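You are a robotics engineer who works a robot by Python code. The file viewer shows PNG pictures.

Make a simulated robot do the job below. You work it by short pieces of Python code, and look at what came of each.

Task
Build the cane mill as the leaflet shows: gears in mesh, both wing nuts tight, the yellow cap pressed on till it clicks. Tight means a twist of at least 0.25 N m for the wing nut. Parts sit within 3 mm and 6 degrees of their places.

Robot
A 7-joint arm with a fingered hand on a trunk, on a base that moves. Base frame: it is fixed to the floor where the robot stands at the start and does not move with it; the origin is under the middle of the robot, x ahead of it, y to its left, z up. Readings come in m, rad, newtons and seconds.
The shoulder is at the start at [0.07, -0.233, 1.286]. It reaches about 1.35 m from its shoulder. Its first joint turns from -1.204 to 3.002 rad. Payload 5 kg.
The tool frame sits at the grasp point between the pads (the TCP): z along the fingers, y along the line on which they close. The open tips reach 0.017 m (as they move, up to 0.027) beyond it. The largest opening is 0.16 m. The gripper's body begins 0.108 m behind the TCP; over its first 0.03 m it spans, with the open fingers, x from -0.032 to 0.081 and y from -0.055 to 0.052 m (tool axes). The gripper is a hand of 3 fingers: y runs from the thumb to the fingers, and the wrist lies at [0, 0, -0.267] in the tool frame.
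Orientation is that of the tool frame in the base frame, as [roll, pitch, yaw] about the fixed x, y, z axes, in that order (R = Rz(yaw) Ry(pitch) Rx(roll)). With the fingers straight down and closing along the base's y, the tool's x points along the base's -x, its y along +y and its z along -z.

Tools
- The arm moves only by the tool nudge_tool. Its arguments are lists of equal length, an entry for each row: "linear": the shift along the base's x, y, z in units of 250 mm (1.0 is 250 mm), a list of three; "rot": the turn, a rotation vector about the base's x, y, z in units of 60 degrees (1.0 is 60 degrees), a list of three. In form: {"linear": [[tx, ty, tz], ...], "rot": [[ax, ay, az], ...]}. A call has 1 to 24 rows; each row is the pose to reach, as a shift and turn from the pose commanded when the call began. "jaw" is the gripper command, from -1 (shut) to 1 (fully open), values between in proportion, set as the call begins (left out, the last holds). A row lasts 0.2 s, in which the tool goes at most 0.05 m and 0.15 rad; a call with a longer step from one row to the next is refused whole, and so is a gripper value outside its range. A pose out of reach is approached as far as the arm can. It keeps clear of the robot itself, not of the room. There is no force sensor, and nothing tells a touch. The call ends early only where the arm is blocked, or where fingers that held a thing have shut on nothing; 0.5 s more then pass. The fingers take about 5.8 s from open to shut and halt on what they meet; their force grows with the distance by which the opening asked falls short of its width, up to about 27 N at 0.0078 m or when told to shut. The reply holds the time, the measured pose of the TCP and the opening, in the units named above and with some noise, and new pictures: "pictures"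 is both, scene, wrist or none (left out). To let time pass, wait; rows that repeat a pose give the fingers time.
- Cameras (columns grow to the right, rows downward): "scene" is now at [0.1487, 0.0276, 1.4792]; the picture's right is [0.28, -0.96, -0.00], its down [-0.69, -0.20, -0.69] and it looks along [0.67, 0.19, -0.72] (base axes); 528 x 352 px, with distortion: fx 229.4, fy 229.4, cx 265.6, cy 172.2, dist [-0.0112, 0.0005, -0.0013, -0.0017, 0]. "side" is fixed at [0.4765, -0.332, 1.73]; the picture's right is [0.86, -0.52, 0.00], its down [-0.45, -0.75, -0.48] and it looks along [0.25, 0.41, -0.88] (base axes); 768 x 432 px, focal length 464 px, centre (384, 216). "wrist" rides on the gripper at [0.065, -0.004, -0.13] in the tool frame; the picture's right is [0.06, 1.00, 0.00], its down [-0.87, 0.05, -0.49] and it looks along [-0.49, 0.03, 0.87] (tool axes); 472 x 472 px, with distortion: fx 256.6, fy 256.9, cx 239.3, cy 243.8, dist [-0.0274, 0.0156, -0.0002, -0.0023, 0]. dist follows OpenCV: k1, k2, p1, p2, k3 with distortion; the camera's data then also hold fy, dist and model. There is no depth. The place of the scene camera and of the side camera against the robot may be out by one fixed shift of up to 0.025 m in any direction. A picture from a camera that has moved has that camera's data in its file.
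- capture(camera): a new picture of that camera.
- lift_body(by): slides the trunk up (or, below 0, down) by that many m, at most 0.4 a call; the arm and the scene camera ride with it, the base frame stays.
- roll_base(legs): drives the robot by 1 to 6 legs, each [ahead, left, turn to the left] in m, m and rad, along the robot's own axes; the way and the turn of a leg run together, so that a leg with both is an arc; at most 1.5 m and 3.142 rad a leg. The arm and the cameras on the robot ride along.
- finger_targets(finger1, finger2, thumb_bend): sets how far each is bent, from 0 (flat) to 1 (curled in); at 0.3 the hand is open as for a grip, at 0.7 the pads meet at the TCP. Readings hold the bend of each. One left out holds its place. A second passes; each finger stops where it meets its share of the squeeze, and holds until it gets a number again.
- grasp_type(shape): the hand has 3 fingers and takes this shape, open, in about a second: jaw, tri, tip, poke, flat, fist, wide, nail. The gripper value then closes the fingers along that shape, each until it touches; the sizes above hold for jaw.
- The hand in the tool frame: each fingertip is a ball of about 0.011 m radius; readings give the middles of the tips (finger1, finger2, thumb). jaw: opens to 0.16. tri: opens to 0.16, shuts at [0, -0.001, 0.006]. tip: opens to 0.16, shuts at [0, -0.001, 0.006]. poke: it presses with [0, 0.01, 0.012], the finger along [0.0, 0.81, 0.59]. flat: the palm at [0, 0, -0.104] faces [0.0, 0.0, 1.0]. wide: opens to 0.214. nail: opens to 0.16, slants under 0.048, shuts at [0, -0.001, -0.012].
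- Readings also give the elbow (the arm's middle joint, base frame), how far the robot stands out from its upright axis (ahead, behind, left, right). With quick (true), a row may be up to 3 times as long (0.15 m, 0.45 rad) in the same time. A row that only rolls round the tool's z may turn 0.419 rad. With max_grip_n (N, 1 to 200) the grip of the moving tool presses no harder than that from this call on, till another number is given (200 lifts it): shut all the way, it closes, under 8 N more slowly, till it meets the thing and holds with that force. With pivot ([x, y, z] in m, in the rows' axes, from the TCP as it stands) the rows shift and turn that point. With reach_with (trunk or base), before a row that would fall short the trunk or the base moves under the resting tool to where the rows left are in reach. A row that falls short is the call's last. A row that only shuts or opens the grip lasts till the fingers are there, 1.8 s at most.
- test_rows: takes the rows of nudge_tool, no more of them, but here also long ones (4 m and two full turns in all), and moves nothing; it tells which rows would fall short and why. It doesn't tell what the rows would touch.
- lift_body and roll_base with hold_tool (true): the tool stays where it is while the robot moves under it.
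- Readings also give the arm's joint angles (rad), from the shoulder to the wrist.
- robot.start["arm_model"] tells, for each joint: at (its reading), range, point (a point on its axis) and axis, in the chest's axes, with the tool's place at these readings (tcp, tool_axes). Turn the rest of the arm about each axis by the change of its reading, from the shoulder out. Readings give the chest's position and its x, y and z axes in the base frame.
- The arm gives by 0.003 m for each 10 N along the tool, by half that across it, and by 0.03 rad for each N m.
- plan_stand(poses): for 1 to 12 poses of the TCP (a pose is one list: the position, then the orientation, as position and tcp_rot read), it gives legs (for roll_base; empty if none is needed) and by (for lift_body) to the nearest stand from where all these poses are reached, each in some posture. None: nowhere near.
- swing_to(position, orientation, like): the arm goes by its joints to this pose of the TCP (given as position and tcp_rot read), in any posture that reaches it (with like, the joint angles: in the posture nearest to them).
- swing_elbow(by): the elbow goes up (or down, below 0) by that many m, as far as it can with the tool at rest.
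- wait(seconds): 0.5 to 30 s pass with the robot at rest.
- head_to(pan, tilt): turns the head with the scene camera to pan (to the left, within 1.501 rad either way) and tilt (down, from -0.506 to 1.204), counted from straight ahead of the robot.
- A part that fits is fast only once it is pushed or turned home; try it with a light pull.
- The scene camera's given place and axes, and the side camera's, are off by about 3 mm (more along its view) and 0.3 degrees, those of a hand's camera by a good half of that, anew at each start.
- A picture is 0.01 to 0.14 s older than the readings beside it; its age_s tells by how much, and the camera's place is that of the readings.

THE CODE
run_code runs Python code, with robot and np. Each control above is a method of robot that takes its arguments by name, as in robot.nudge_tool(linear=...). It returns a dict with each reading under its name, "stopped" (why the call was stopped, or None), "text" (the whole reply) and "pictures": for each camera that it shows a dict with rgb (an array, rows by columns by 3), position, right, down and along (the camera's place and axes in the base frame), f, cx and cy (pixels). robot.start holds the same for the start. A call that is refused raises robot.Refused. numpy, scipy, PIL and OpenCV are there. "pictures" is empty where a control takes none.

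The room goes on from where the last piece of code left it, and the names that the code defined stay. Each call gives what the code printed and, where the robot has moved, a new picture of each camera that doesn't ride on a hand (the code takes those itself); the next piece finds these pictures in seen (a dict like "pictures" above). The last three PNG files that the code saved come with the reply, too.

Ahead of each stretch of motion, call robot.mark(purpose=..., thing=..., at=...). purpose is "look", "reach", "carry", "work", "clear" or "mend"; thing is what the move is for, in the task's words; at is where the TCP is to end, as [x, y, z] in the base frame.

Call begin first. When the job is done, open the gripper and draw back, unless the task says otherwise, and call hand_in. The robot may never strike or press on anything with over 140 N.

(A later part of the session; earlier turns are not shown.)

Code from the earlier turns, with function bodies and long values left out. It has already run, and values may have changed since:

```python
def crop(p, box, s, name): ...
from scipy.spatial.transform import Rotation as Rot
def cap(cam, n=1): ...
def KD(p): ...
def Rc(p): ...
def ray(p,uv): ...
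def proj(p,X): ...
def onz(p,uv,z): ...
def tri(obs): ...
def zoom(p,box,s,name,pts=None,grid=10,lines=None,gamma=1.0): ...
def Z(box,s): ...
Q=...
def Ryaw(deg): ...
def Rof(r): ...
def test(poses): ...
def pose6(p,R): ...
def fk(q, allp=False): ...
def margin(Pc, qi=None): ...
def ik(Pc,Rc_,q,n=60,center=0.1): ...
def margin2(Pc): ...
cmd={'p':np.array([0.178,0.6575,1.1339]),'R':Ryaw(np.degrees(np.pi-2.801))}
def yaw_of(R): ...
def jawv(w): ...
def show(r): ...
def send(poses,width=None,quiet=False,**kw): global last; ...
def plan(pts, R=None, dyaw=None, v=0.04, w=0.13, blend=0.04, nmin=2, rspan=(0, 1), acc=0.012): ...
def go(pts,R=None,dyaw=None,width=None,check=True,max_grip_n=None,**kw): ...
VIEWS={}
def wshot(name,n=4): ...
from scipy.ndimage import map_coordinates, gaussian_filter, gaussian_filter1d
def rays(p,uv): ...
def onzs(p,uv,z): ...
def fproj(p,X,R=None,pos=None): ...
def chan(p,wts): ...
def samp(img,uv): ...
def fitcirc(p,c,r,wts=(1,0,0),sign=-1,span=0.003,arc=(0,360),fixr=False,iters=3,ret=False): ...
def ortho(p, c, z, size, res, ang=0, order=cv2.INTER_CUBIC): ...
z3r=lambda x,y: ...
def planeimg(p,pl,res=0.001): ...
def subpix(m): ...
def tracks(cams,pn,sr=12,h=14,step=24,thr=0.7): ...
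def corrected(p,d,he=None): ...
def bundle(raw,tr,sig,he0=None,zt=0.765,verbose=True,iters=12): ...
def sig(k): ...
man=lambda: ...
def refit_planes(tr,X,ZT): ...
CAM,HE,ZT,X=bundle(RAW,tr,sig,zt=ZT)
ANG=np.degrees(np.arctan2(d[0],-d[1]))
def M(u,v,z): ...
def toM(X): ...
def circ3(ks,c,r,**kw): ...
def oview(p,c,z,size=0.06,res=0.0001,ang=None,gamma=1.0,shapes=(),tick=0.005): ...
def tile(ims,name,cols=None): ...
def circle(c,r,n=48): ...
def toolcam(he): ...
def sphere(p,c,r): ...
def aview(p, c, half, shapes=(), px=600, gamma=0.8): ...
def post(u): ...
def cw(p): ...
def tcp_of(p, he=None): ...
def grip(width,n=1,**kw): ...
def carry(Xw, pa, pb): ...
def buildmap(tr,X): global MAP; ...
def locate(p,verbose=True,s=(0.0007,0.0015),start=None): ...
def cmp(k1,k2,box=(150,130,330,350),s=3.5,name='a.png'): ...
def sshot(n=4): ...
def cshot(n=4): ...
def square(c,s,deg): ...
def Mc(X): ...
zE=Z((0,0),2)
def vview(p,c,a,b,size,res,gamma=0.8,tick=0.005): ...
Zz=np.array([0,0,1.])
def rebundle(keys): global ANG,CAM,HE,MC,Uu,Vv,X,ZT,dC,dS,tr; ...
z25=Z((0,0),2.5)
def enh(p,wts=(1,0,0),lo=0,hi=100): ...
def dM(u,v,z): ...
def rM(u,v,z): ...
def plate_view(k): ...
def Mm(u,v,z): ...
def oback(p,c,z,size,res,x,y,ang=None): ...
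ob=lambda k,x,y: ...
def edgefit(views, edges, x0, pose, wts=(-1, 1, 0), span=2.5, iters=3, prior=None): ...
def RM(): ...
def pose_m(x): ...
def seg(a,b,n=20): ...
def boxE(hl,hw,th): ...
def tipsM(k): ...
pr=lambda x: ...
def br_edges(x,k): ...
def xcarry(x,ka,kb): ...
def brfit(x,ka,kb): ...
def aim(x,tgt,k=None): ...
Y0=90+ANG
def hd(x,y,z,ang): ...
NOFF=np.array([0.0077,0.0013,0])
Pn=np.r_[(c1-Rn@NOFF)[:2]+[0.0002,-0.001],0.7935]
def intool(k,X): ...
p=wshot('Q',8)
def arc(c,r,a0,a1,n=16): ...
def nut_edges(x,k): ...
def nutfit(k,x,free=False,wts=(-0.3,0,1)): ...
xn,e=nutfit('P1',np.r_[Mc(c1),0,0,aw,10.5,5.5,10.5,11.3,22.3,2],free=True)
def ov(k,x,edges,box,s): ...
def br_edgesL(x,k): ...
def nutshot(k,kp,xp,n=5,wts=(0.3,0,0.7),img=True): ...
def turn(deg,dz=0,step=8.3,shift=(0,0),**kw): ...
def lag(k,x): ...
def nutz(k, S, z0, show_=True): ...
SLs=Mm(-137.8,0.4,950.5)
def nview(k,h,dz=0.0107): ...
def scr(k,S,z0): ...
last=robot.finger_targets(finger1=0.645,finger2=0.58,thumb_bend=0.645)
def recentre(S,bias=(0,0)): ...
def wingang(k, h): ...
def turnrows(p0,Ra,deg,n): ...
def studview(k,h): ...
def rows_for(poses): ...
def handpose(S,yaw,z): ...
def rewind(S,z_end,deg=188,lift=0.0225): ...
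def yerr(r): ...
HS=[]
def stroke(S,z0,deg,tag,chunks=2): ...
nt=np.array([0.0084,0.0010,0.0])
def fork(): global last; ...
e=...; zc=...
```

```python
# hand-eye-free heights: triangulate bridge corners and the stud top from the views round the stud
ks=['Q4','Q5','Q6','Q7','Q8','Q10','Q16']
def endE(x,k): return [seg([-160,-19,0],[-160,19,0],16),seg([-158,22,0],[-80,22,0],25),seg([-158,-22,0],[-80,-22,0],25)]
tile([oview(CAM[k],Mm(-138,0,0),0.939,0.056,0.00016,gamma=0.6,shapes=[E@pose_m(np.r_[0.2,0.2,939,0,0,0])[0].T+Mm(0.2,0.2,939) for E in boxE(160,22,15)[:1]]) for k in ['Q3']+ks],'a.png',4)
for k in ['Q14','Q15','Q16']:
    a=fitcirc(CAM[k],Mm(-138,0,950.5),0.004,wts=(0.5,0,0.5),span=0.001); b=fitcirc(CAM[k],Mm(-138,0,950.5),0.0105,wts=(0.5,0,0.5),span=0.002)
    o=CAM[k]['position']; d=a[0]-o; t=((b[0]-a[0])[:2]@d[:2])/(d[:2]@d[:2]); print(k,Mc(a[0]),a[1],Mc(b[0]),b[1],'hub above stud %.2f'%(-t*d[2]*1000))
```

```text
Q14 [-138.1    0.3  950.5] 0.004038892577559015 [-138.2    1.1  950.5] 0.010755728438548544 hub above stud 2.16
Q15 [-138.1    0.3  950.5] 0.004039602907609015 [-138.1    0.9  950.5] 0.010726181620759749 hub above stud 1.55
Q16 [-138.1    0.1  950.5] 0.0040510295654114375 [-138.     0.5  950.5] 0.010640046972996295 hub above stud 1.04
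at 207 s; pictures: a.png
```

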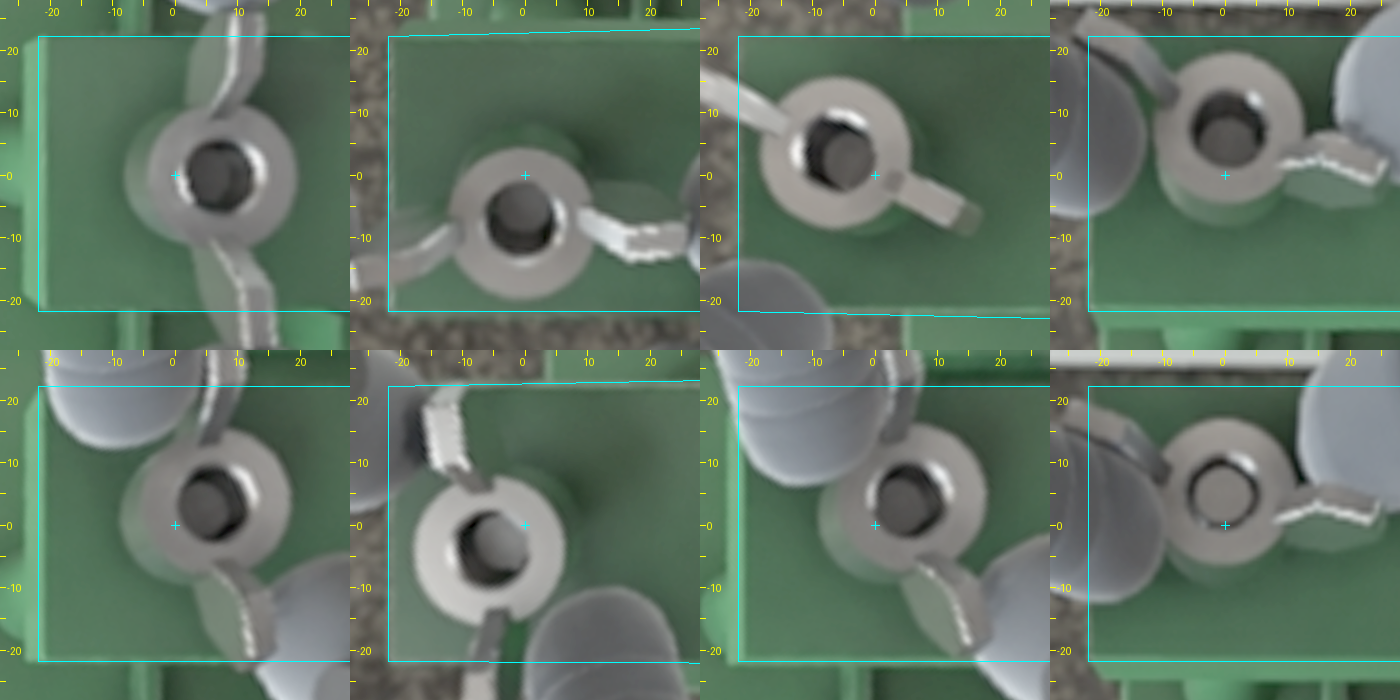

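```python
def wingang(k,z):
    p=CAM[k]; P_,R_=tcp_of(p); c0=np.r_[(P_+R_@nt)[:2],z]; h=fitcirc(p,c0,0.0105,wts=(1,-0.5,0.3),span=0.003,fixr=True)[0]
    img=np.log(chan(p,(1,0,0))+10); hy=yaw_of(R_)-Y0; best=[]; A=np.arange(70,125,0.25); rr=np.r_[np.linspace(-21,-15,7),np.linspace(15,21,7)]
    for th in A:
        a=np.radians(hy-th); d=dM(np.cos(a),np.sin(a),0); n_=np.cross(Zz,d)
        f=lambda t:map_coordinates(img,fproj(p,h+dM(0,0,10.7)+rr[:,None]*d+t*n_).T[::-1],order=1).mean()
        best.append((f(-1.3)+f(0)+f(1.3))/3-(f(-2.9)+f(2.9))/2)
    return A[np.argmax(best)],intool(k,h)
print([(k,wingang(k,h[2])[0]) for k,h in HS],wingang('Q8',0.9567))
def steps(n,deg,z,tag):
    for i in range(n):
        r=turn(-deg,-1.5*deg/360); k='%s_%d'%(tag,len(VIEWS)); p=wshot(k,2); CAM[k]=cw(p); th,it=wingang(k,z)
        yc=Rot.from_matrix(tcp_of(CAM[k])[1]@cmd['R'].T).as_rotvec()[2]*1000
        print('   wing',th,'hub',it,'yerr %.1f %.1f'%(yerr(r),yc),np.array(r['fingertips'])[[0,2]].tolist())
        if (yerr(r)+yc)/2>5 or th<99: return k,True
    return k,False
fork(); rewind(SLs,0.9565); turn(-8,0)
k,hit=steps(8,22.5,0.951,'Qs')
zoom(CAM[k],(180,160,310,260),7,'a.png',grid=0,gamma=0.8)
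```

```text
[('Q11', np.float64(103.5)), ('Q12', np.float64(104.5)), ('Q13', np.float64(104.25)), ('Q14', np.float64(103.0)), ('Q15', np.float64(102.25)), ('Q16', np.float64(104.5))] (np.float64(110.25), array([7.5, 1.2, 5.4]))
[[0.0149, 0.021, 0.0063], [-0.0154, 0.0368, 0.007], [-0.0001, -0.0235, 0.0055]]
t 211.4 stop None p [0.558  0.5514 0.9585] err mm [-0.8 -0.1  2. ] yaw -155.1 rerr mrad [-3.1  3.  -1.3] w 0.0337 q [ 2.17 -0.03 -2.21  1.91 -0.78  0.37 -1.34]
t 212.1 stop None p [0.5579 0.5521 0.9571] err mm [-0.6 -0.6  0.6] yaw -163.1 rerr mrad [ 0.3  1.1 -1.7] w 0.0337 q [ 2.16 -0.02 -2.19  1.91 -0.8   0.36 -1.21]
t 213.2 stop None p [0.5587 0.5548 0.9583] err mm [ 0.1 -1.2  1.9] yaw 174.3 rerr mrad [ 0.8  1.9 -4. ] w 0.0325 q [ 2.12 -0.   -2.14  1.9  -0.87  0.35 -0.84]
   wing 103.5 hub [7.4 1.2 7.3] yerr -4.0 -2.0 [[0.0153, 0.021, 0.0085], [-0.0001, -0.0235, 0.0055]]
t 214.3 stop None p [0.5602 0.5592 0.9581] err mm [0.3 0.2 1.8] yaw 152.0 rerr mrad [0.5 4.3 0.7] w 0.0342 q [ 2.09  0.01 -2.11  1.89 -0.92  0.34 -0.47]
   wing 103.5 hub [8.  1.  6.9] yerr 0.7 -0.4 [[0.0152, 0.0215, 0.0088], [-0.0004, -0.0252, 0.0049]]
t 215.6 stop None p [0.5623 0.5617 0.9584] err mm [-0.   0.4  2.2] yaw 129.5 rerr mrad [ 2.8  4.4 -0.6] w 0.0336 q [ 2.05  0.03 -2.07  1.88 -0.97  0.32 -0.1 ]
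   wing 102.0 hub [7.6 0.5 6.7] yerr -0.6 -0.6 [[0.0147, 0.0221, 0.0078], [-0.0004, -0.0252, 0.0049]]
t 216.7 stop None p [0.5648 0.5624 0.9589] err mm [-0.6 -0.1  2.8] yaw 106.8 rerr mrad [-2.4 -2.4 -2.9] w 0.0376 q [ 2.01  0.04 -2.02  1.86 -1.04  0.3   0.27]
   wing 100.25 hub [8.3 0.7 6.8] yerr -2.9 -2.6 [[0.0155, 0.0248, 0.0071], [-0.0004, -0.0252, 0.0049]]
t 217.8 stop None p [0.5676 0.5625 0.9583] err mm [-1.1  0.   2.3] yaw 84.6 rerr mrad [ 2.7 -2.9  1.8] w 0.0334 q [ 1.98  0.06 -1.98  1.86 -1.09  0.28  0.64]
   wing 100.0 hub [7.4 0.4 8.2] yerr 1.8 1.3 [[0.0145, 0.0218, 0.008], [0.0005, -0.024, 0.0056]]
t 218.9 stop None p [0.5717 0.5589 0.9553] err mm [-0.  -2.2 -0.6] yaw 62.5 rerr mrad [2.6 2.7 8.5] w 0.0429 q [ 1.94  0.08 -1.95  1.85 -1.14  0.26  1.  ]
   wing 96.75 hub [6.4 2.8 5.6] yerr 8.5 8.2 [[0.0147, 0.0265, 0.0048], [0.0007, -0.0303, 0.0027]]
at 219 s; pictures: scene, side, a.png
```

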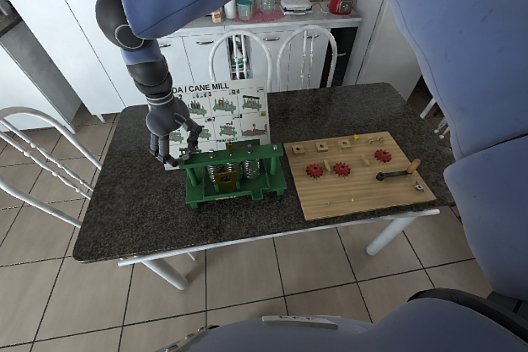

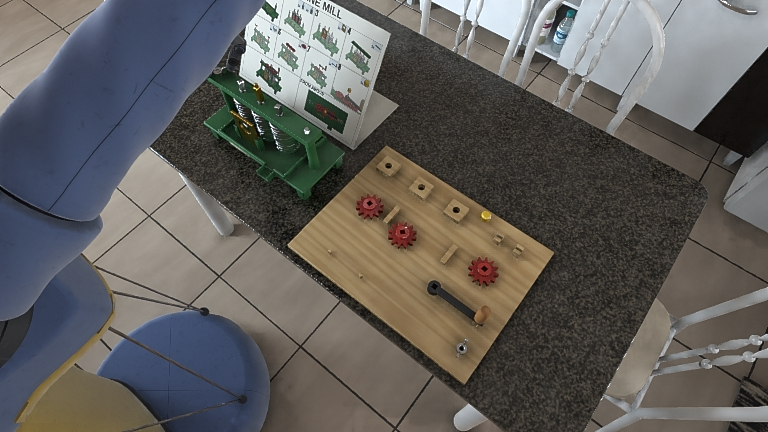

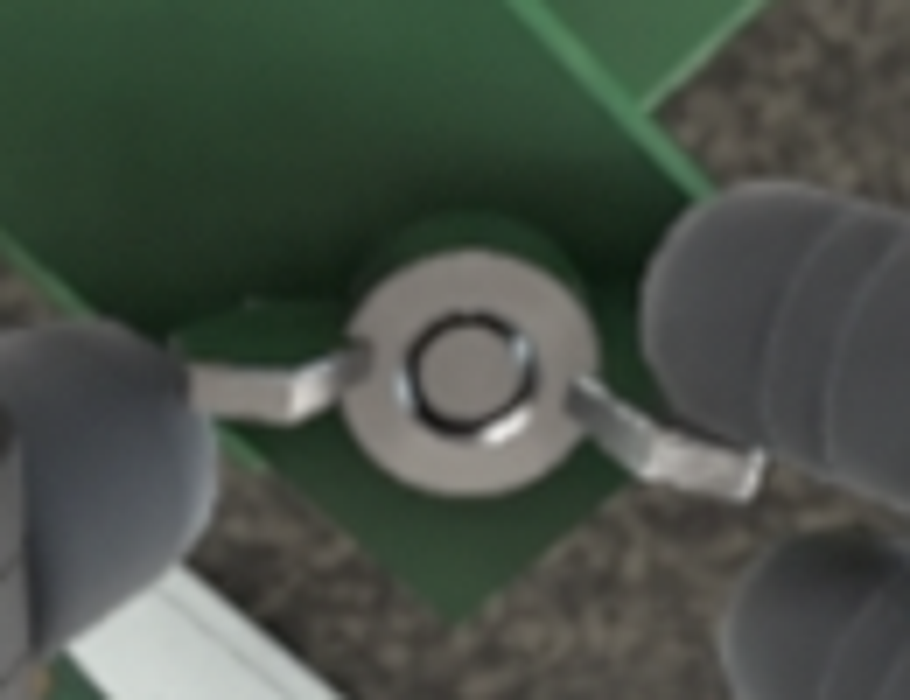

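```python
r=turn(14,-0.8); print('free yerr',yerr(r))
last=robot.finger_targets(finger1=0.685,thumb_bend=0.68); show(last); print(last['fingertips'],last['bend'])
k='Qt0'; CAM[k]=cw(wshot(k,3)); print(wingang(k,0.9505))
zoom(CAM[k],(180,160,310,260),7,'a.png',grid=0,gamma=0.8)
```

```text
t 219.8 stop None p [0.5701 0.5612 0.955 ] err mm [ 0.2 -0.9 -0.1] yaw 75.7 rerr mrad [ 3.1 -0.2 -4.9] w 0.0354 q [ 1.97  0.07 -1.98  1.85 -1.1   0.27  0.79]
free yerr -4.856685160144959
t 221.0 stop None p [0.5689 0.5614 0.9576] err mm [-1.  -0.7  2.5] yaw 75.5 rerr mrad [ 4.  -0.4 -7.9] w 0.0220 q [ 1.97  0.07 -1.98  1.85 -1.1   0.28  0.79]
[[0.0154, 0.0183, 0.0083], [-0.0154, 0.0368, 0.007], [-0.0003, -0.0157, 0.006]] [0.66, 0.57, 0.69]
(np.float64(109.5), array([7.4, 1.4, 6.9]))
at 221 s; pictures: scene, side, a.png
```

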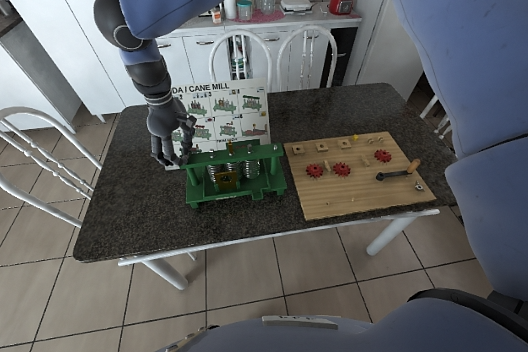

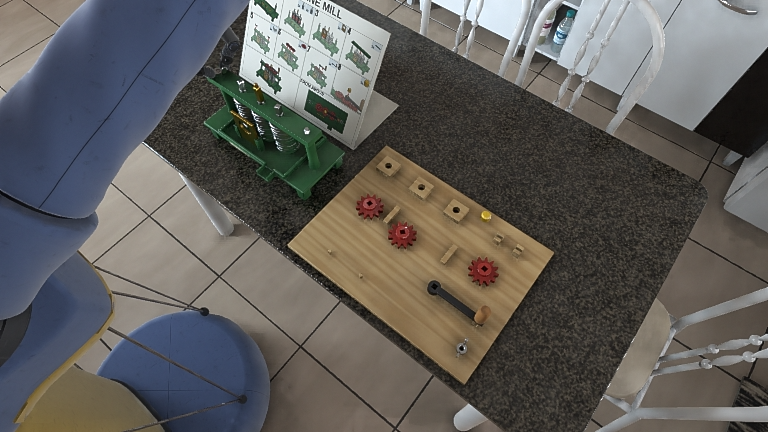

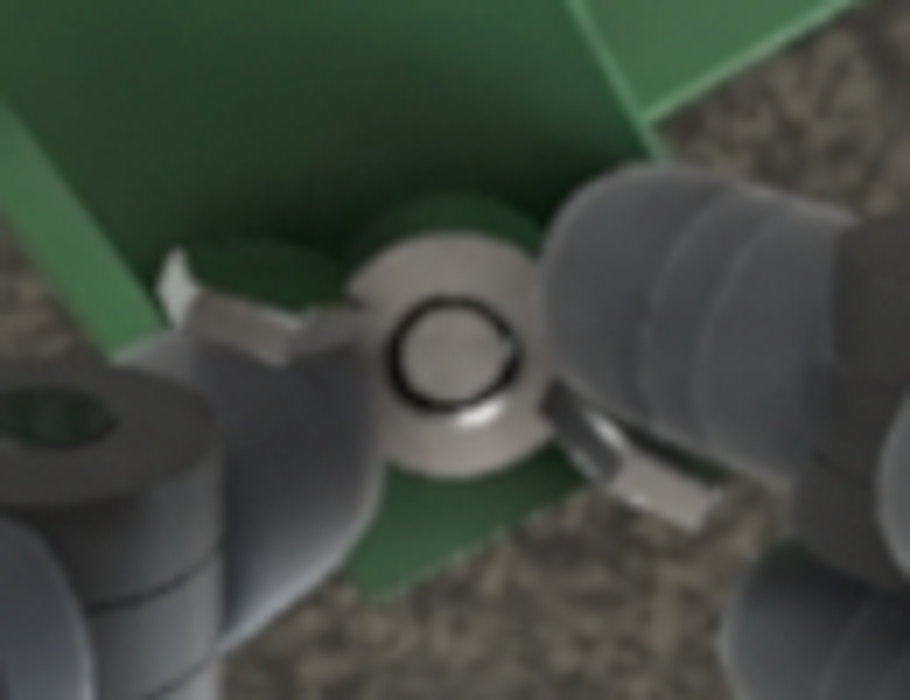

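```python
def tighten(n,deg,z,tag,lim=14):
    for i in range(n):
        r=turn(-deg,0,step=4); k='%s_%d'%(tag,len(VIEWS)); p=wshot(k,3); CAM[k]=cw(p); th,it=wingang(k,z)
        Rk=tcp_of(CAM[k])[1]; yc=Rot.from_matrix(Rk@cmd['R'].T).as_rotvec()[2]*1000
        print('   wing',th,'abs %.1f'%(yaw_of(Rk)-th),'hub',it,'yerr %.1f %.1f'%(yerr(r),yc),np.array(r['fingertips'])[[0,2]].tolist())
        if (yerr(r)+yc)/2>lim or th<96: break
    return k
k=tighten(4,6,0.9505,'Qt')
zoom(CAM[k],(180,160,310,260),7,'a.png',grid=0,gamma=0.8)
```

```text
t 221.6 stop None p [0.5709 0.5607 0.957 ] err mm [ 0.2 -1.   1.9] yaw 70.2 rerr mrad [0.3 3.7 2.9] w 0.0216 q [ 1.96  0.07 -1.97  1.84 -1.12  0.28  0.87]
   wing 105.75 abs -35.6 hub [7.7 1.7 6.5] yerr 2.9 3.3 [[0.0154, 0.0183, 0.0083], [-0.0006, -0.0144, 0.0056]]
t 222.4 stop None p [0.571  0.5613 0.9558] err mm [-0.5  0.   0.7] yaw 64.7 rerr mrad [-2.1  5.  12.6] w 0.0226 q [ 1.95  0.07 -1.96  1.84 -1.13  0.27  0.97]
   wing 101.25 abs -36.5 hub [8.1 0.6 4.4] yerr 12.6 12.6 [[0.0144, 0.0178, 0.0071], [-0.0001, -0.0171, 0.0043]]
t 223.3 stop None p [0.5714 0.5612 0.9573] err mm [-0.8  0.4  2.2] yaw 58.9 rerr mrad [-3.1  2.6 15.3] w 0.0225 q [ 1.94  0.08 -1.94  1.84 -1.15  0.26  1.06]
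   wing 100.25 abs -41.4 hub [8.1 0.2 4.6] yerr 15.3 15.0 [[0.0144, 0.0178, 0.0071], [0.0002, -0.0173, 0.0053]]
at 223 s; pictures: scene, side, a.png
```

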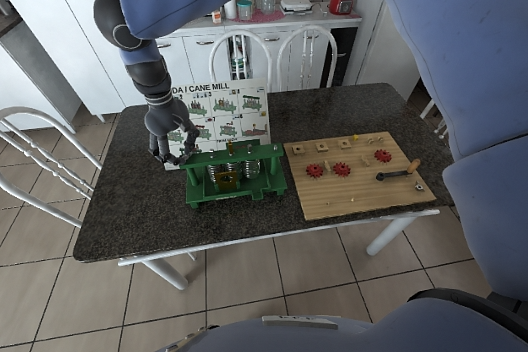

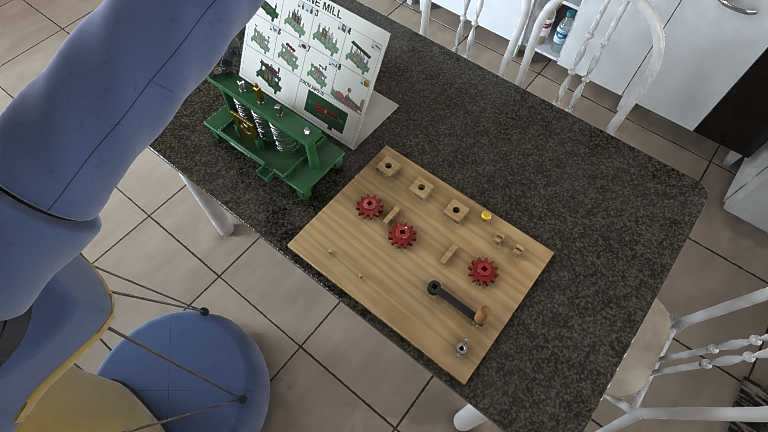

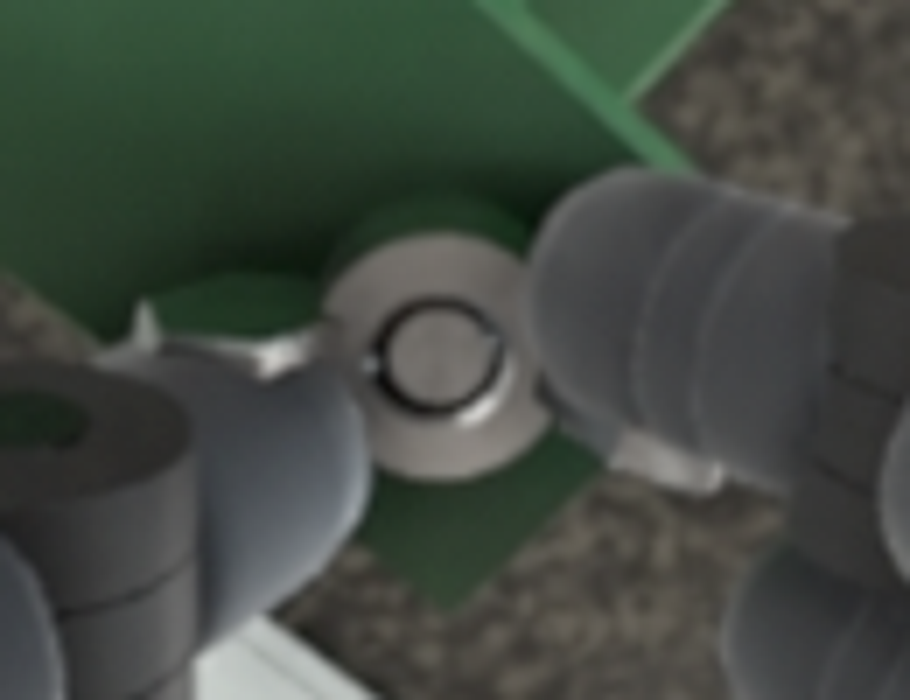

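```python
k=tighten(1,5,0.9505,'Qt'); CAM[k]=locate(VIEWS[k])
oview(CAM[k],Mm(-120,0,0),0.9395,(0.1,0.07),0.00012,gamma=0.6,shapes=[np.array([Mm(u,v,939.5) for u,v in[(-70,22),(-160,22),(-160,-22),(-70,-22)]])]).save('a.png')
```

```text
t 224.0 stop None p [0.5719 0.5612 0.9576] err mm [-0.8  0.9  2.5] yaw 54.2 rerr mrad [-6.7 -0.7 21.6] w 0.0216 q [ 1.94  0.08 -1.94  1.84 -1.16  0.26  1.14]
   wing 99.5 abs -45.5 hub [7.5 0.8 7. ] yerr 21.6 18.2 [[0.0147, 0.0168, 0.0085], [-0.0002, -0.0169, 0.0069]]
locate n 152 med 0.10 d [ 0.4  0.1 -0.   1.6  0.6  2.4] | tcpM [-141.5    7.   957.5] tcp-cmd [-1.  -0.3  2.4] rot [-6.  -1.9 20.6]
at 224 s; pictures: scene, side, a.png
```

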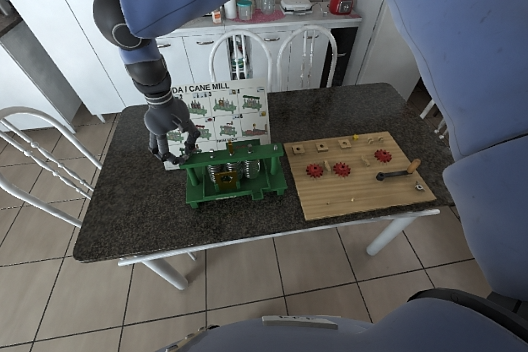

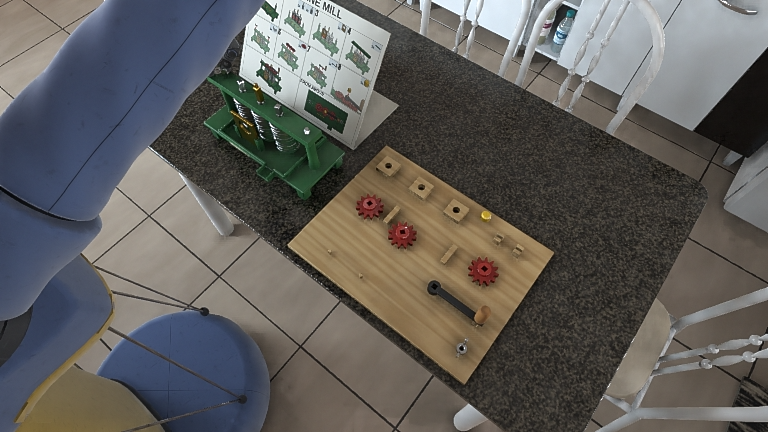

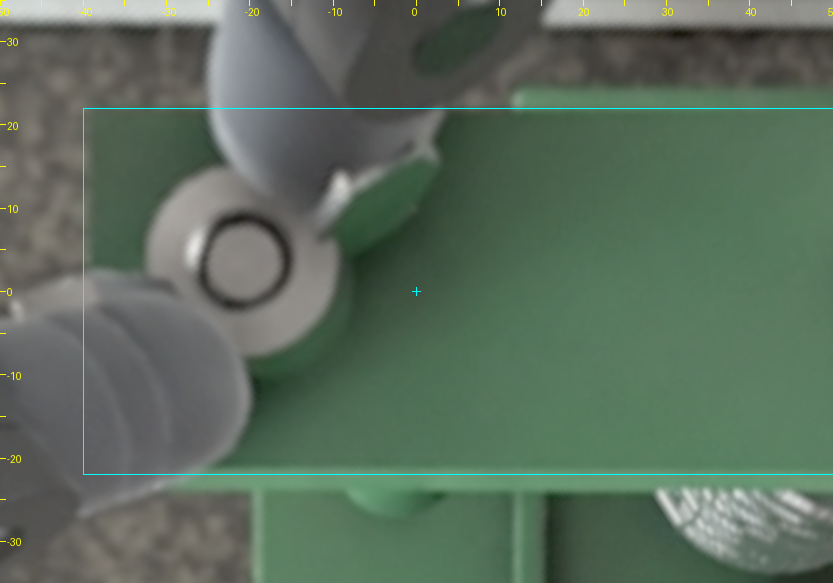

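```python
robot.mark(purpose='clear', thing='first wing nut', at=Mm(-138,0,1020).tolist())
send([handpose(SLs,yaw_of(cmd['R'])+a,z) for a,z in[(5,0.957),(8,0.958),(9,0.960),(10,0.968),(10,0.982)]],width=0.056)
# thumb model from the picture at 54 mm opening
tc=toolcam(HE)
def onx(uv,x): o,d=ray(tc,uv); return o+d*(x-o[0])/d[0]
kd=onx(z25(358,551),0.014); kp=onx(z25(118,655),0.014)
print('distal',kd,np.linalg.norm(onx(z25(427,555),0.014)-onx(z25(289,555),0.014))/2,'prox',kp,np.linalg.norm(onx(z25(238,640),0.014)-onx(z25(2,675),0.014))/2)
kb=[tri([(CAM['S0'],Z((280,110),4.5)(927,903)),(CAM['C0'],Q['knob'][1])])[0]]; print('knob',Mc(kb[0]))
def cyl(c,r,hx): a=np.linspace(0,2*np.pi,24); return np.array([[x,c[1]+r*np.cos(t),c[2]+r*np.sin(t)] for t in a for x in np.linspace(-hx,hx,5)])
base_=np.array([0,-0.04,-0.11])
TH=np.vstack([cyl(kd+(kp-kd)*s,0.0125+0.005*s,0.015+0.002*s) for s in np.linspace(0,1,6)]+[cyl(kp+(base_-kp)*s,0.019,0.018) for s in np.linspace(0,1,6)])
n2=Mm(648.4,-136.4,785); PINCH=np.array([0.0075,0.0008,0.0036]); dline=np.array([np.sin(np.radians(13)),np.cos(np.radians(13)),0])
def pinchpose(c,aw,lean,h=0.0155):
    R=Ryaw(Y0+aw+77)@Rot.from_rotvec(-np.radians(lean)*dline).as_matrix(); return np.r_[c[:2],0.7747+h]-R@PINCH,R
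for lean in (0,15,20,25,30,35,40):
    P_,R_=pinchpose(n2,93-180,lean); W=TH@R_.T+P_
    d=np.hypot(np.maximum(0,np.linalg.norm(W[:,:2]-kb[0][:2],axis=1)-0.011),np.maximum(0,W[:,2]-0.852))
    print(lean,'clear %.1f'%(d.min()*1000),'f2 z %.3f'%(P_+R_@np.array([-0.015,0.035,0.004]))[2],'cam',Mc(P_+R_@np.array([0.085,0,-0.11])))
tile([oview(CAM['S0'],Mm(610,-90,0),0.785,0.2,0.0003,tick=0.01),oview(CAM['K'],Mm(610,-90,0),0.785,0.2,0.0003,tick=0.01)],'a.png')
```

```text
t 225.5 stop None p [0.5704 0.5619 0.982 ] err mm [-1.2  0.7  0. ] yaw 62.7 rerr mrad [ 3.5  6.8 -5. ] w 0.0610 q [ 1.98  0.08 -1.94  1.85 -1.14  0.3   1.  ]
distal [ 0.014  -0.0446 -0.0267] 0.011560608423050405 prox [ 0.014  -0.0641 -0.0616] 0.012694249939735648
knob [646.6 -64.8 847.1]
0 clear 0.0 f2 z 0.790 cam [ 724.9 -149.1  903.8]
15 clear 0.0 f2 z 0.797 cam [ 751.6 -147.7  880.3]
20 clear 0.0 f2 z 0.800 cam [ 759.1 -147.3  871.1]
25 clear 0.0 f2 z 0.802 cam [ 765.7 -146.9  861.2]
30 clear 0.0 f2 z 0.805 cam [ 771.5 -146.6  850.7]
35 clear 0.0 f2 z 0.807 cam [ 776.3 -146.4  839.8]
40 clear 1.7 f2 z 0.809 cam [ 780.1 -146.2  828.6]
at 225 s; pictures: scene, side, a.png
```

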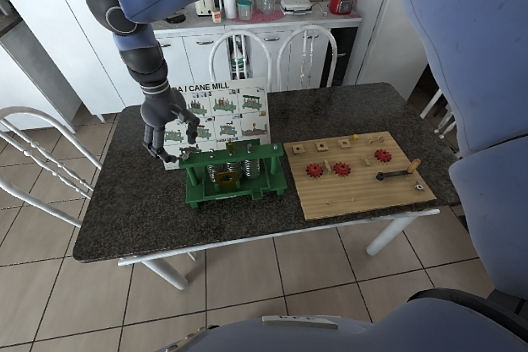

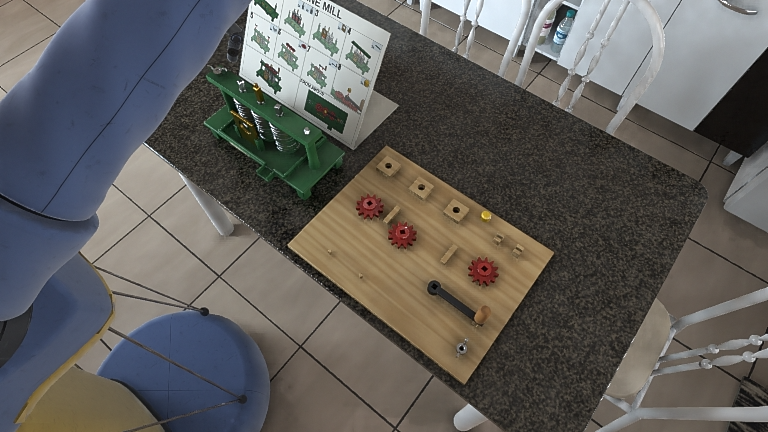

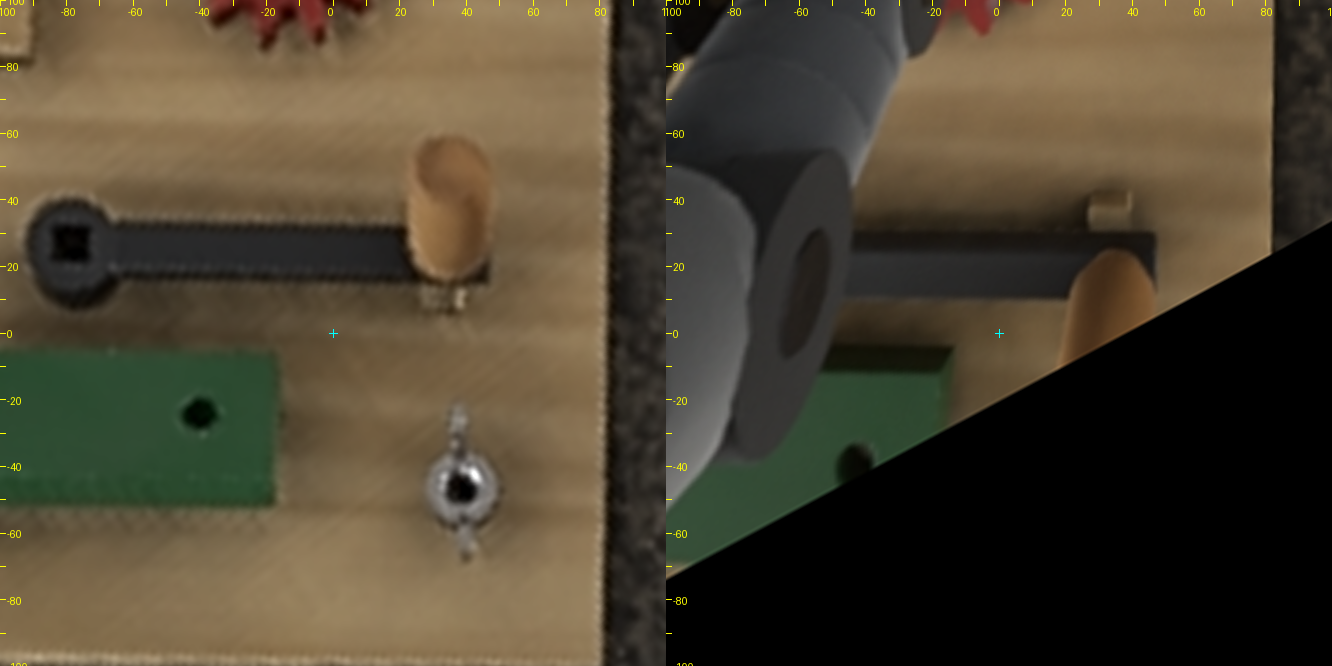

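```python
Rn=Ryaw(Y0+37); THC=np.array([0,-0.038,0])
tp=lambda du,dv,z:np.r_[(n2+dM(du,dv,0)-Rn@THC)[:2],z]
robot.mark(purpose='reach', thing='second wing nut (turn it clear of the crank knob)', at=tp(6,-23,0.794).tolist())
p0=cmd['p'].copy()
go([np.r_[p0[:2],1.035],Mm(200,-80,1.03e3),tp(-18,-20,0.93),tp(-18,-20,0.794)],Rn,v=0.048,rspan=(0.1,0.8))
send([(tp(du,dv,0.794),Rn) for du,dv in [(-15,-20),(-11,-20.5),(-7,-21.5),(-3,-22.5),(1,-23),(4,-23),(6.5,-22.5)]])
Pn=np.r_[(n2+dM(2,0,0)-Rn@NOFF)[:2],0.822]
robot.mark(purpose='reach', thing='second wing nut', at=np.r_[Pn[:2],0.794].tolist())
go([tp(3,-26,0.80),tp(3,-26,0.825),Pn],v=0.014,acc=0.005,blend=0.012)
p=wshot('R',6); CAM['R']=locate(p)
zoom(p,(0,0,472,472),2,'b.png',grid=0)
tile([oview(CAM['R'],n2,z,0.07,0.00012,ang=ANG-40) for z in (0.785,0.7957)],'a.png')
```

```text
would fall short: row 18, 19, 20, 21, 22, 23 (row 18: joint 3, 5 at its end (1 is at the shoulder); short by 0.024 m and 0.052 rad; another posture of the arm reaches the last pose; with reach_with the robot looks for a place from which the rows are in reach)
fingertips at the last pose, as now bent (base frame): [[0.668, -0.292, 0.788], [0.637, -0.284, 0.787], [0.697, -0.217, 0.789]]
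Traceback (most recent call last):
  File "code80", line 6, in <module>
    go([np.r_[p0[:2],1.035],Mm(200,-80,1.03e3),tp(-18,-20,0.93),tp(-18,-20,0.794)],Rn,v=0.048,rspan=(0.1,0.8))
    ~~^^^^^^^^^^^^^^^^^^^^^^^^^^^^^^^^^^^^^^^^^^^^^^^^^^^^^^^^^^^^^^^^^^^^^^^^^^^^^^^^^^^^^^^^^^^^^^^^^^^^^^^^
  File "code9", line 56, in go
    print(t['text']); raise RuntimeError('short')
                      ^^^^^^^^^^^^^^^^^^^^^^^^^^^
RuntimeError: short
at 225 s; pictures: scene, side
```

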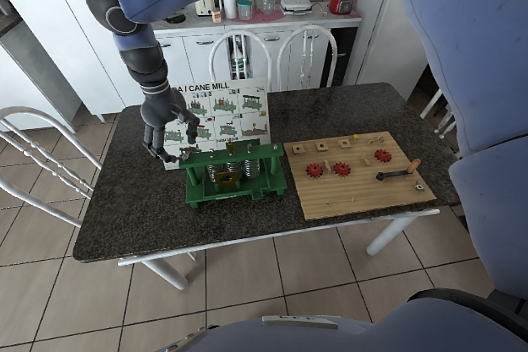

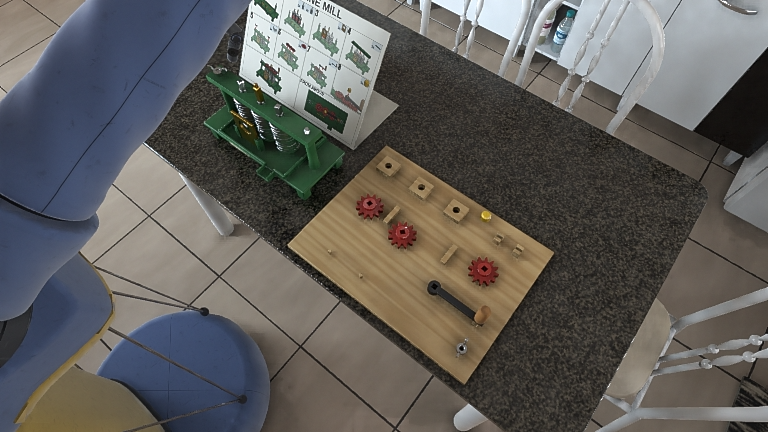

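```python
go([np.r_[p0[:2],1.035],Mm(150,-100,1030),Mm(420,-170,880),tp(-18,-20,0.84),tp(-18,-20,0.794)],Rn,v=0.045,rspan=(0.1,0.8),blend=0.03)
send([(tp(du,dv,0.794),Rn) for du,dv in [(-15,-20),(-11,-20.5),(-7,-21.5),(-3,-22.5),(1,-23),(4,-23),(6.5,-22.5)]])
Pn=np.r_[(n2+dM(2,0,0)-Rn@NOFF)[:2],0.822]
robot.mark(purpose='reach', thing='second wing nut', at=np.r_[Pn[:2],0.794].tolist())
go([tp(3,-26,0.80),tp(3,-26,0.825),Pn],v=0.014,acc=0.005,blend=0.012)
p=wshot('R',6); CAM['R']=locate(p)
zoom(p,(0,0,472,472),2,'b.png',grid=0)
tile([oview(CAM['R'],n2,z,0.07,0.00012,ang=ANG-40) for z in (0.785,0.7957)],'a.png')
```

```text
t 228.6 stop None p [0.5883 0.1251 0.9654] err mm [-2.1 -0.9  2.3] yaw 114.5 rerr mrad [1.6 1.4 0.4] w 0.0555 q [ 2.14  0.87 -2.18  2.44 -1.21  0.12 -0.18]
t 232.2 stop None p [ 0.676  -0.2501  0.7952] err mm [0.2 1.3 1.2] yaw 147.9 rerr mrad [-0.2 -3.4 -1.7] w 0.0555 q [ 1.96  1.61 -2.25  2.04 -1.32 -0.15 -1.83]
t 233.8 stop None p [ 0.6811 -0.2738  0.7942] err mm [-1.1  1.4  0.2] yaw 147.9 rerr mrad [ 0.8 -1.7 -1.7] w 0.0555 q [ 1.95  1.64 -2.22  2.   -1.33 -0.14 -1.88]
t 236.2 stop None p [ 0.7158 -0.226   0.8222] err mm [-0.1 -0.5  0.2] yaw 147.9 rerr mrad [-2.1 -2.2 -1.7] w 0.0555 q [ 1.92  1.52 -2.16  2.   -1.34 -0.09 -1.78]
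locate n 11 med 0.05 d [ 1.3  0.6  0.3  0.5 -0.9  0.2] | tcpM [ 643.9 -138.7  821.8] tcp-cmd [ 1.3  0.  -0.2] rot [-1.7 -4.4 -2.7]
at 236 s; pictures: scene, side, b.png, a.png
```

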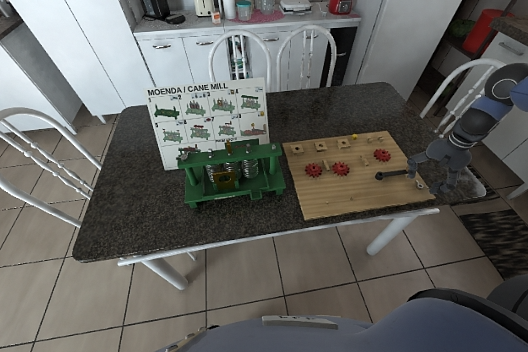

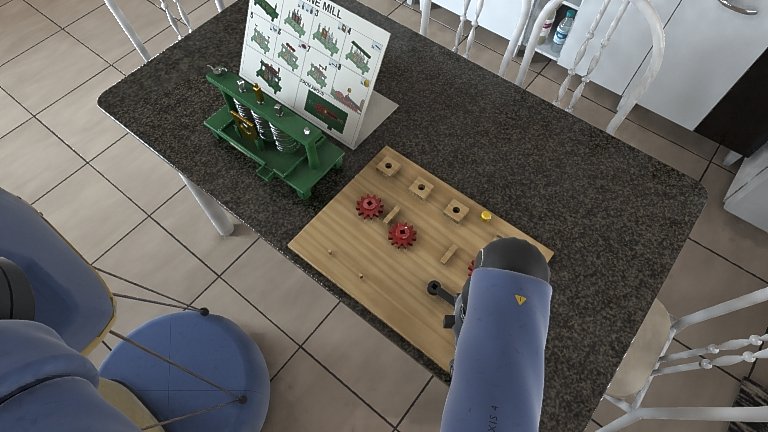

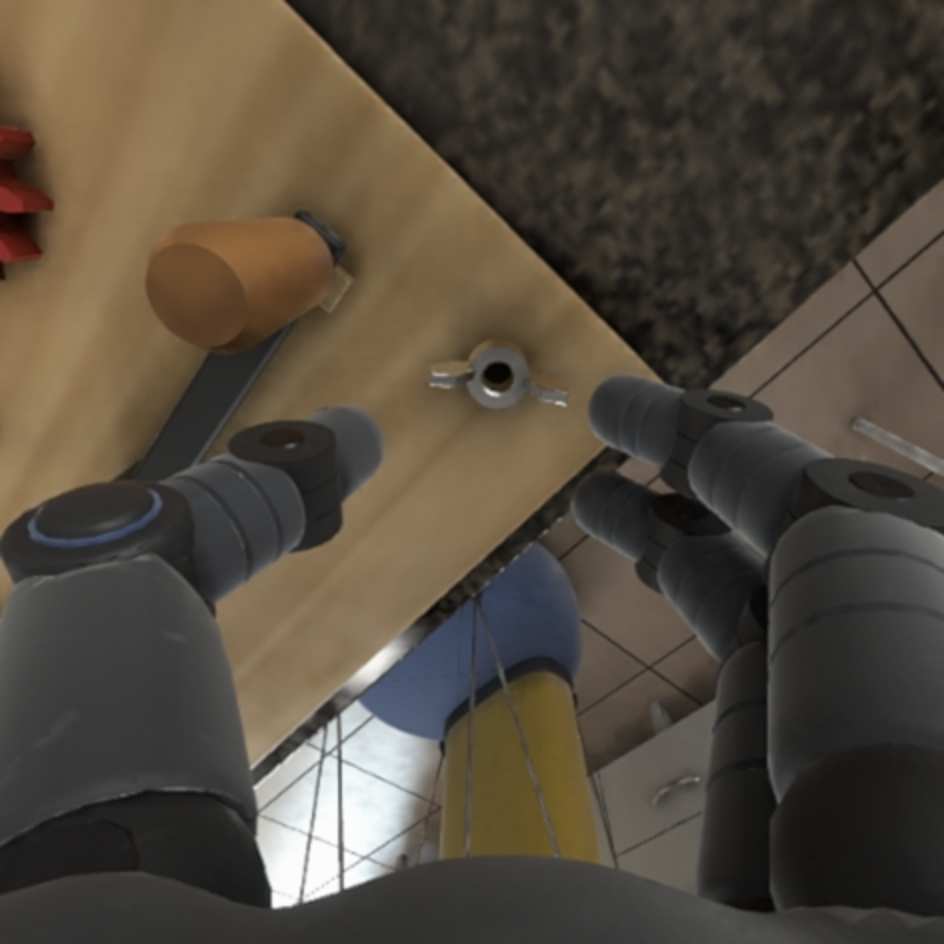

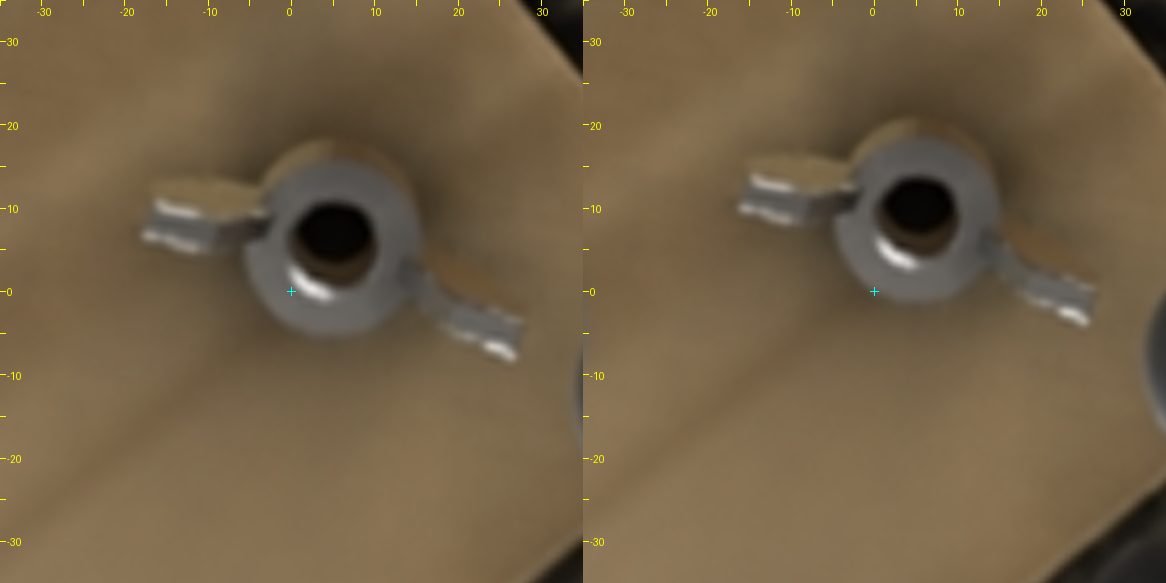

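```python
c0=n2+hd(5,5.2,0,-40); c2n,rr,e=fitcirc(CAM['R'],c0,0.0105,wts=(-0.7,0,1),span=0.002); print(Mc(c2n),rr,e)
def nut_edges(x,k):
    ro,ri,hb,hw,rw,tw=x[6:12]
    E=[arc([0,0,0],ro,205,335,20),arc([0,0,0],ro,30,150,14),arc([0,0,0],ri,20,160,14),arc([0,0,-hb],ro,55,135,12)]
    for s_ in(-1,1):
        for t_ in(-tw,tw): E.append(seg([s_*15.5,t_,hw],[s_*21.5,t_,hw],8))
    return E
xr=xn.copy(); xr[:6]=np.r_[Mc(c2n),0,0,-58.5]; xr,e=nutfit('R',xr,free=True); print(np.round(xr,1),e)
kt,e=tri([(CAM['R'],zE(197,295)),(CAM['S0'],oback(CAM['S0'],Mm(610,-90,0),0.785,(0.2,0.2),0.0003,452,172))]); print(Mc(kt),e)
kt,rk,e=fitcirc(CAM['R'],kt,0.0115,wts=(1,-1.2,0),sign=0,span=0.002); print(Mc(kt),rk,e)
TH=np.vstack([cyl(kd+(kp-kd)*s,0.012+0.002*s,0.014+0.003*s) for s in np.linspace(0,1,6)]+[cyl(kp+(base_-kp)*s,0.015,0.017) for s in np.linspace(0,1,6)])
for fs,phi in((1,77),(-1,103)):
  for lean in (0,5,10):
    dl=np.array([fs*np.sin(np.radians(13)),np.cos(np.radians(13)),0]); R_=Ryaw(Y0+xr[5]+phi)@Rot.from_rotvec(np.radians(lean)*dl).as_matrix(); P_=np.r_[c2n[:2],0.7902]-R_@(PINCH*[fs,1,1]); W=TH@R_.T+P_
    d=np.hypot(np.maximum(0,np.linalg.norm(W[:,:2]-kt[:2],axis=1)-0.0125),np.maximum(0,W[:,2]-kt[2])); print(fs,lean,'clear %.1f'%(d.min()*1000),'tips z',[(P_+R_@np.array([x,0.035,0.004]))[2].round(4) for x in(0.015,-0.015)])
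```

```text
[ 655.6 -135.7  785. ] 0.010575608315731866 0.10262072495324792
[ 655.6 -135.6  785.    -0.     0.   -58.    10.6    5.4   10.8   10.6   22.3    2.3] 0.1144993991152207
[646.8 -68.1 854.3] [array([1.22, 0.46]), array([ 0.08, -0.19])]
[648.6 -69.4 854.3] 0.011177672045136797 0.33624715128461463
1 0 clear 0.0 tips z [np.float64(0.7898), np.float64(0.7898)]
1 5 clear 0.0 tips z [np.float64(0.7898), np.float64(0.7872)]
1 10 clear 1.4 tips z [np.float64(0.7897), np.float64(0.7847)]
-1 0 clear 4.9 tips z [np.float64(0.7898), np.float64(0.7898)]
-1 5 clear 9.4 tips z [np.float64(0.7924), np.float64(0.7898)]
-1 10 clear 11.3 tips z [np.float64(0.7949), np.float64(0.7899)]
at 236 s; pictures: none, as the robot has not moved
```

```python
dl=np.array([-np.sin(np.radians(13)),np.cos(np.radians(13)),0]); Rn=Ryaw(Y0+xr[5]+103)@Rot.from_rotvec(np.radians(3)*dl).as_matrix(); Pn=np.r_[c2n[:2]+[-0.001,0],0.7900]-Rn@(PINCH*[-1,1,1])
go([np.r_[Pn[:2],0.818],Pn],Rn,v=0.007,acc=0.004,rspan=(0,0.5),width=0.052,blend=0.008)
p=wshot('R1',4); CAM['R1']=locate(p)
c3,rr,e=fitcirc(CAM['R1'],c2n,0.0106,wts=(-0.7,0,1),span=0.003); print(Mc(c3),rr,e,intool('R1',c3+dM(0,0,5)))
zoom(p,(0,110,360,330),3.5,'a.png',grid=0)
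```

```text
t 238.2 stop None p [ 0.7285 -0.2378  0.794 ] err mm [-1.8 -0.3  0. ] yaw 155.9 rerr mrad [ 2.  -0.9 -1.4] w 0.0517 q [ 1.87  1.51 -2.18  1.97 -1.27 -0.16 -1.94]
locate n 11 med 0.05 d [ 0.5  0.5 -0.2  0.5 -0.4  0.2] | tcpM [ 659.4 -129.7  794.1] tcp-cmd [0.9 0.8 0.2] rot [ 2.7 -1.6 -2.9]
[ 655.6 -135.8  785. ] 0.01057673057645139 0.11035842435689736 [-7.2  1.6  3.8]
at 238 s; pictures: scene, side, a.png
```

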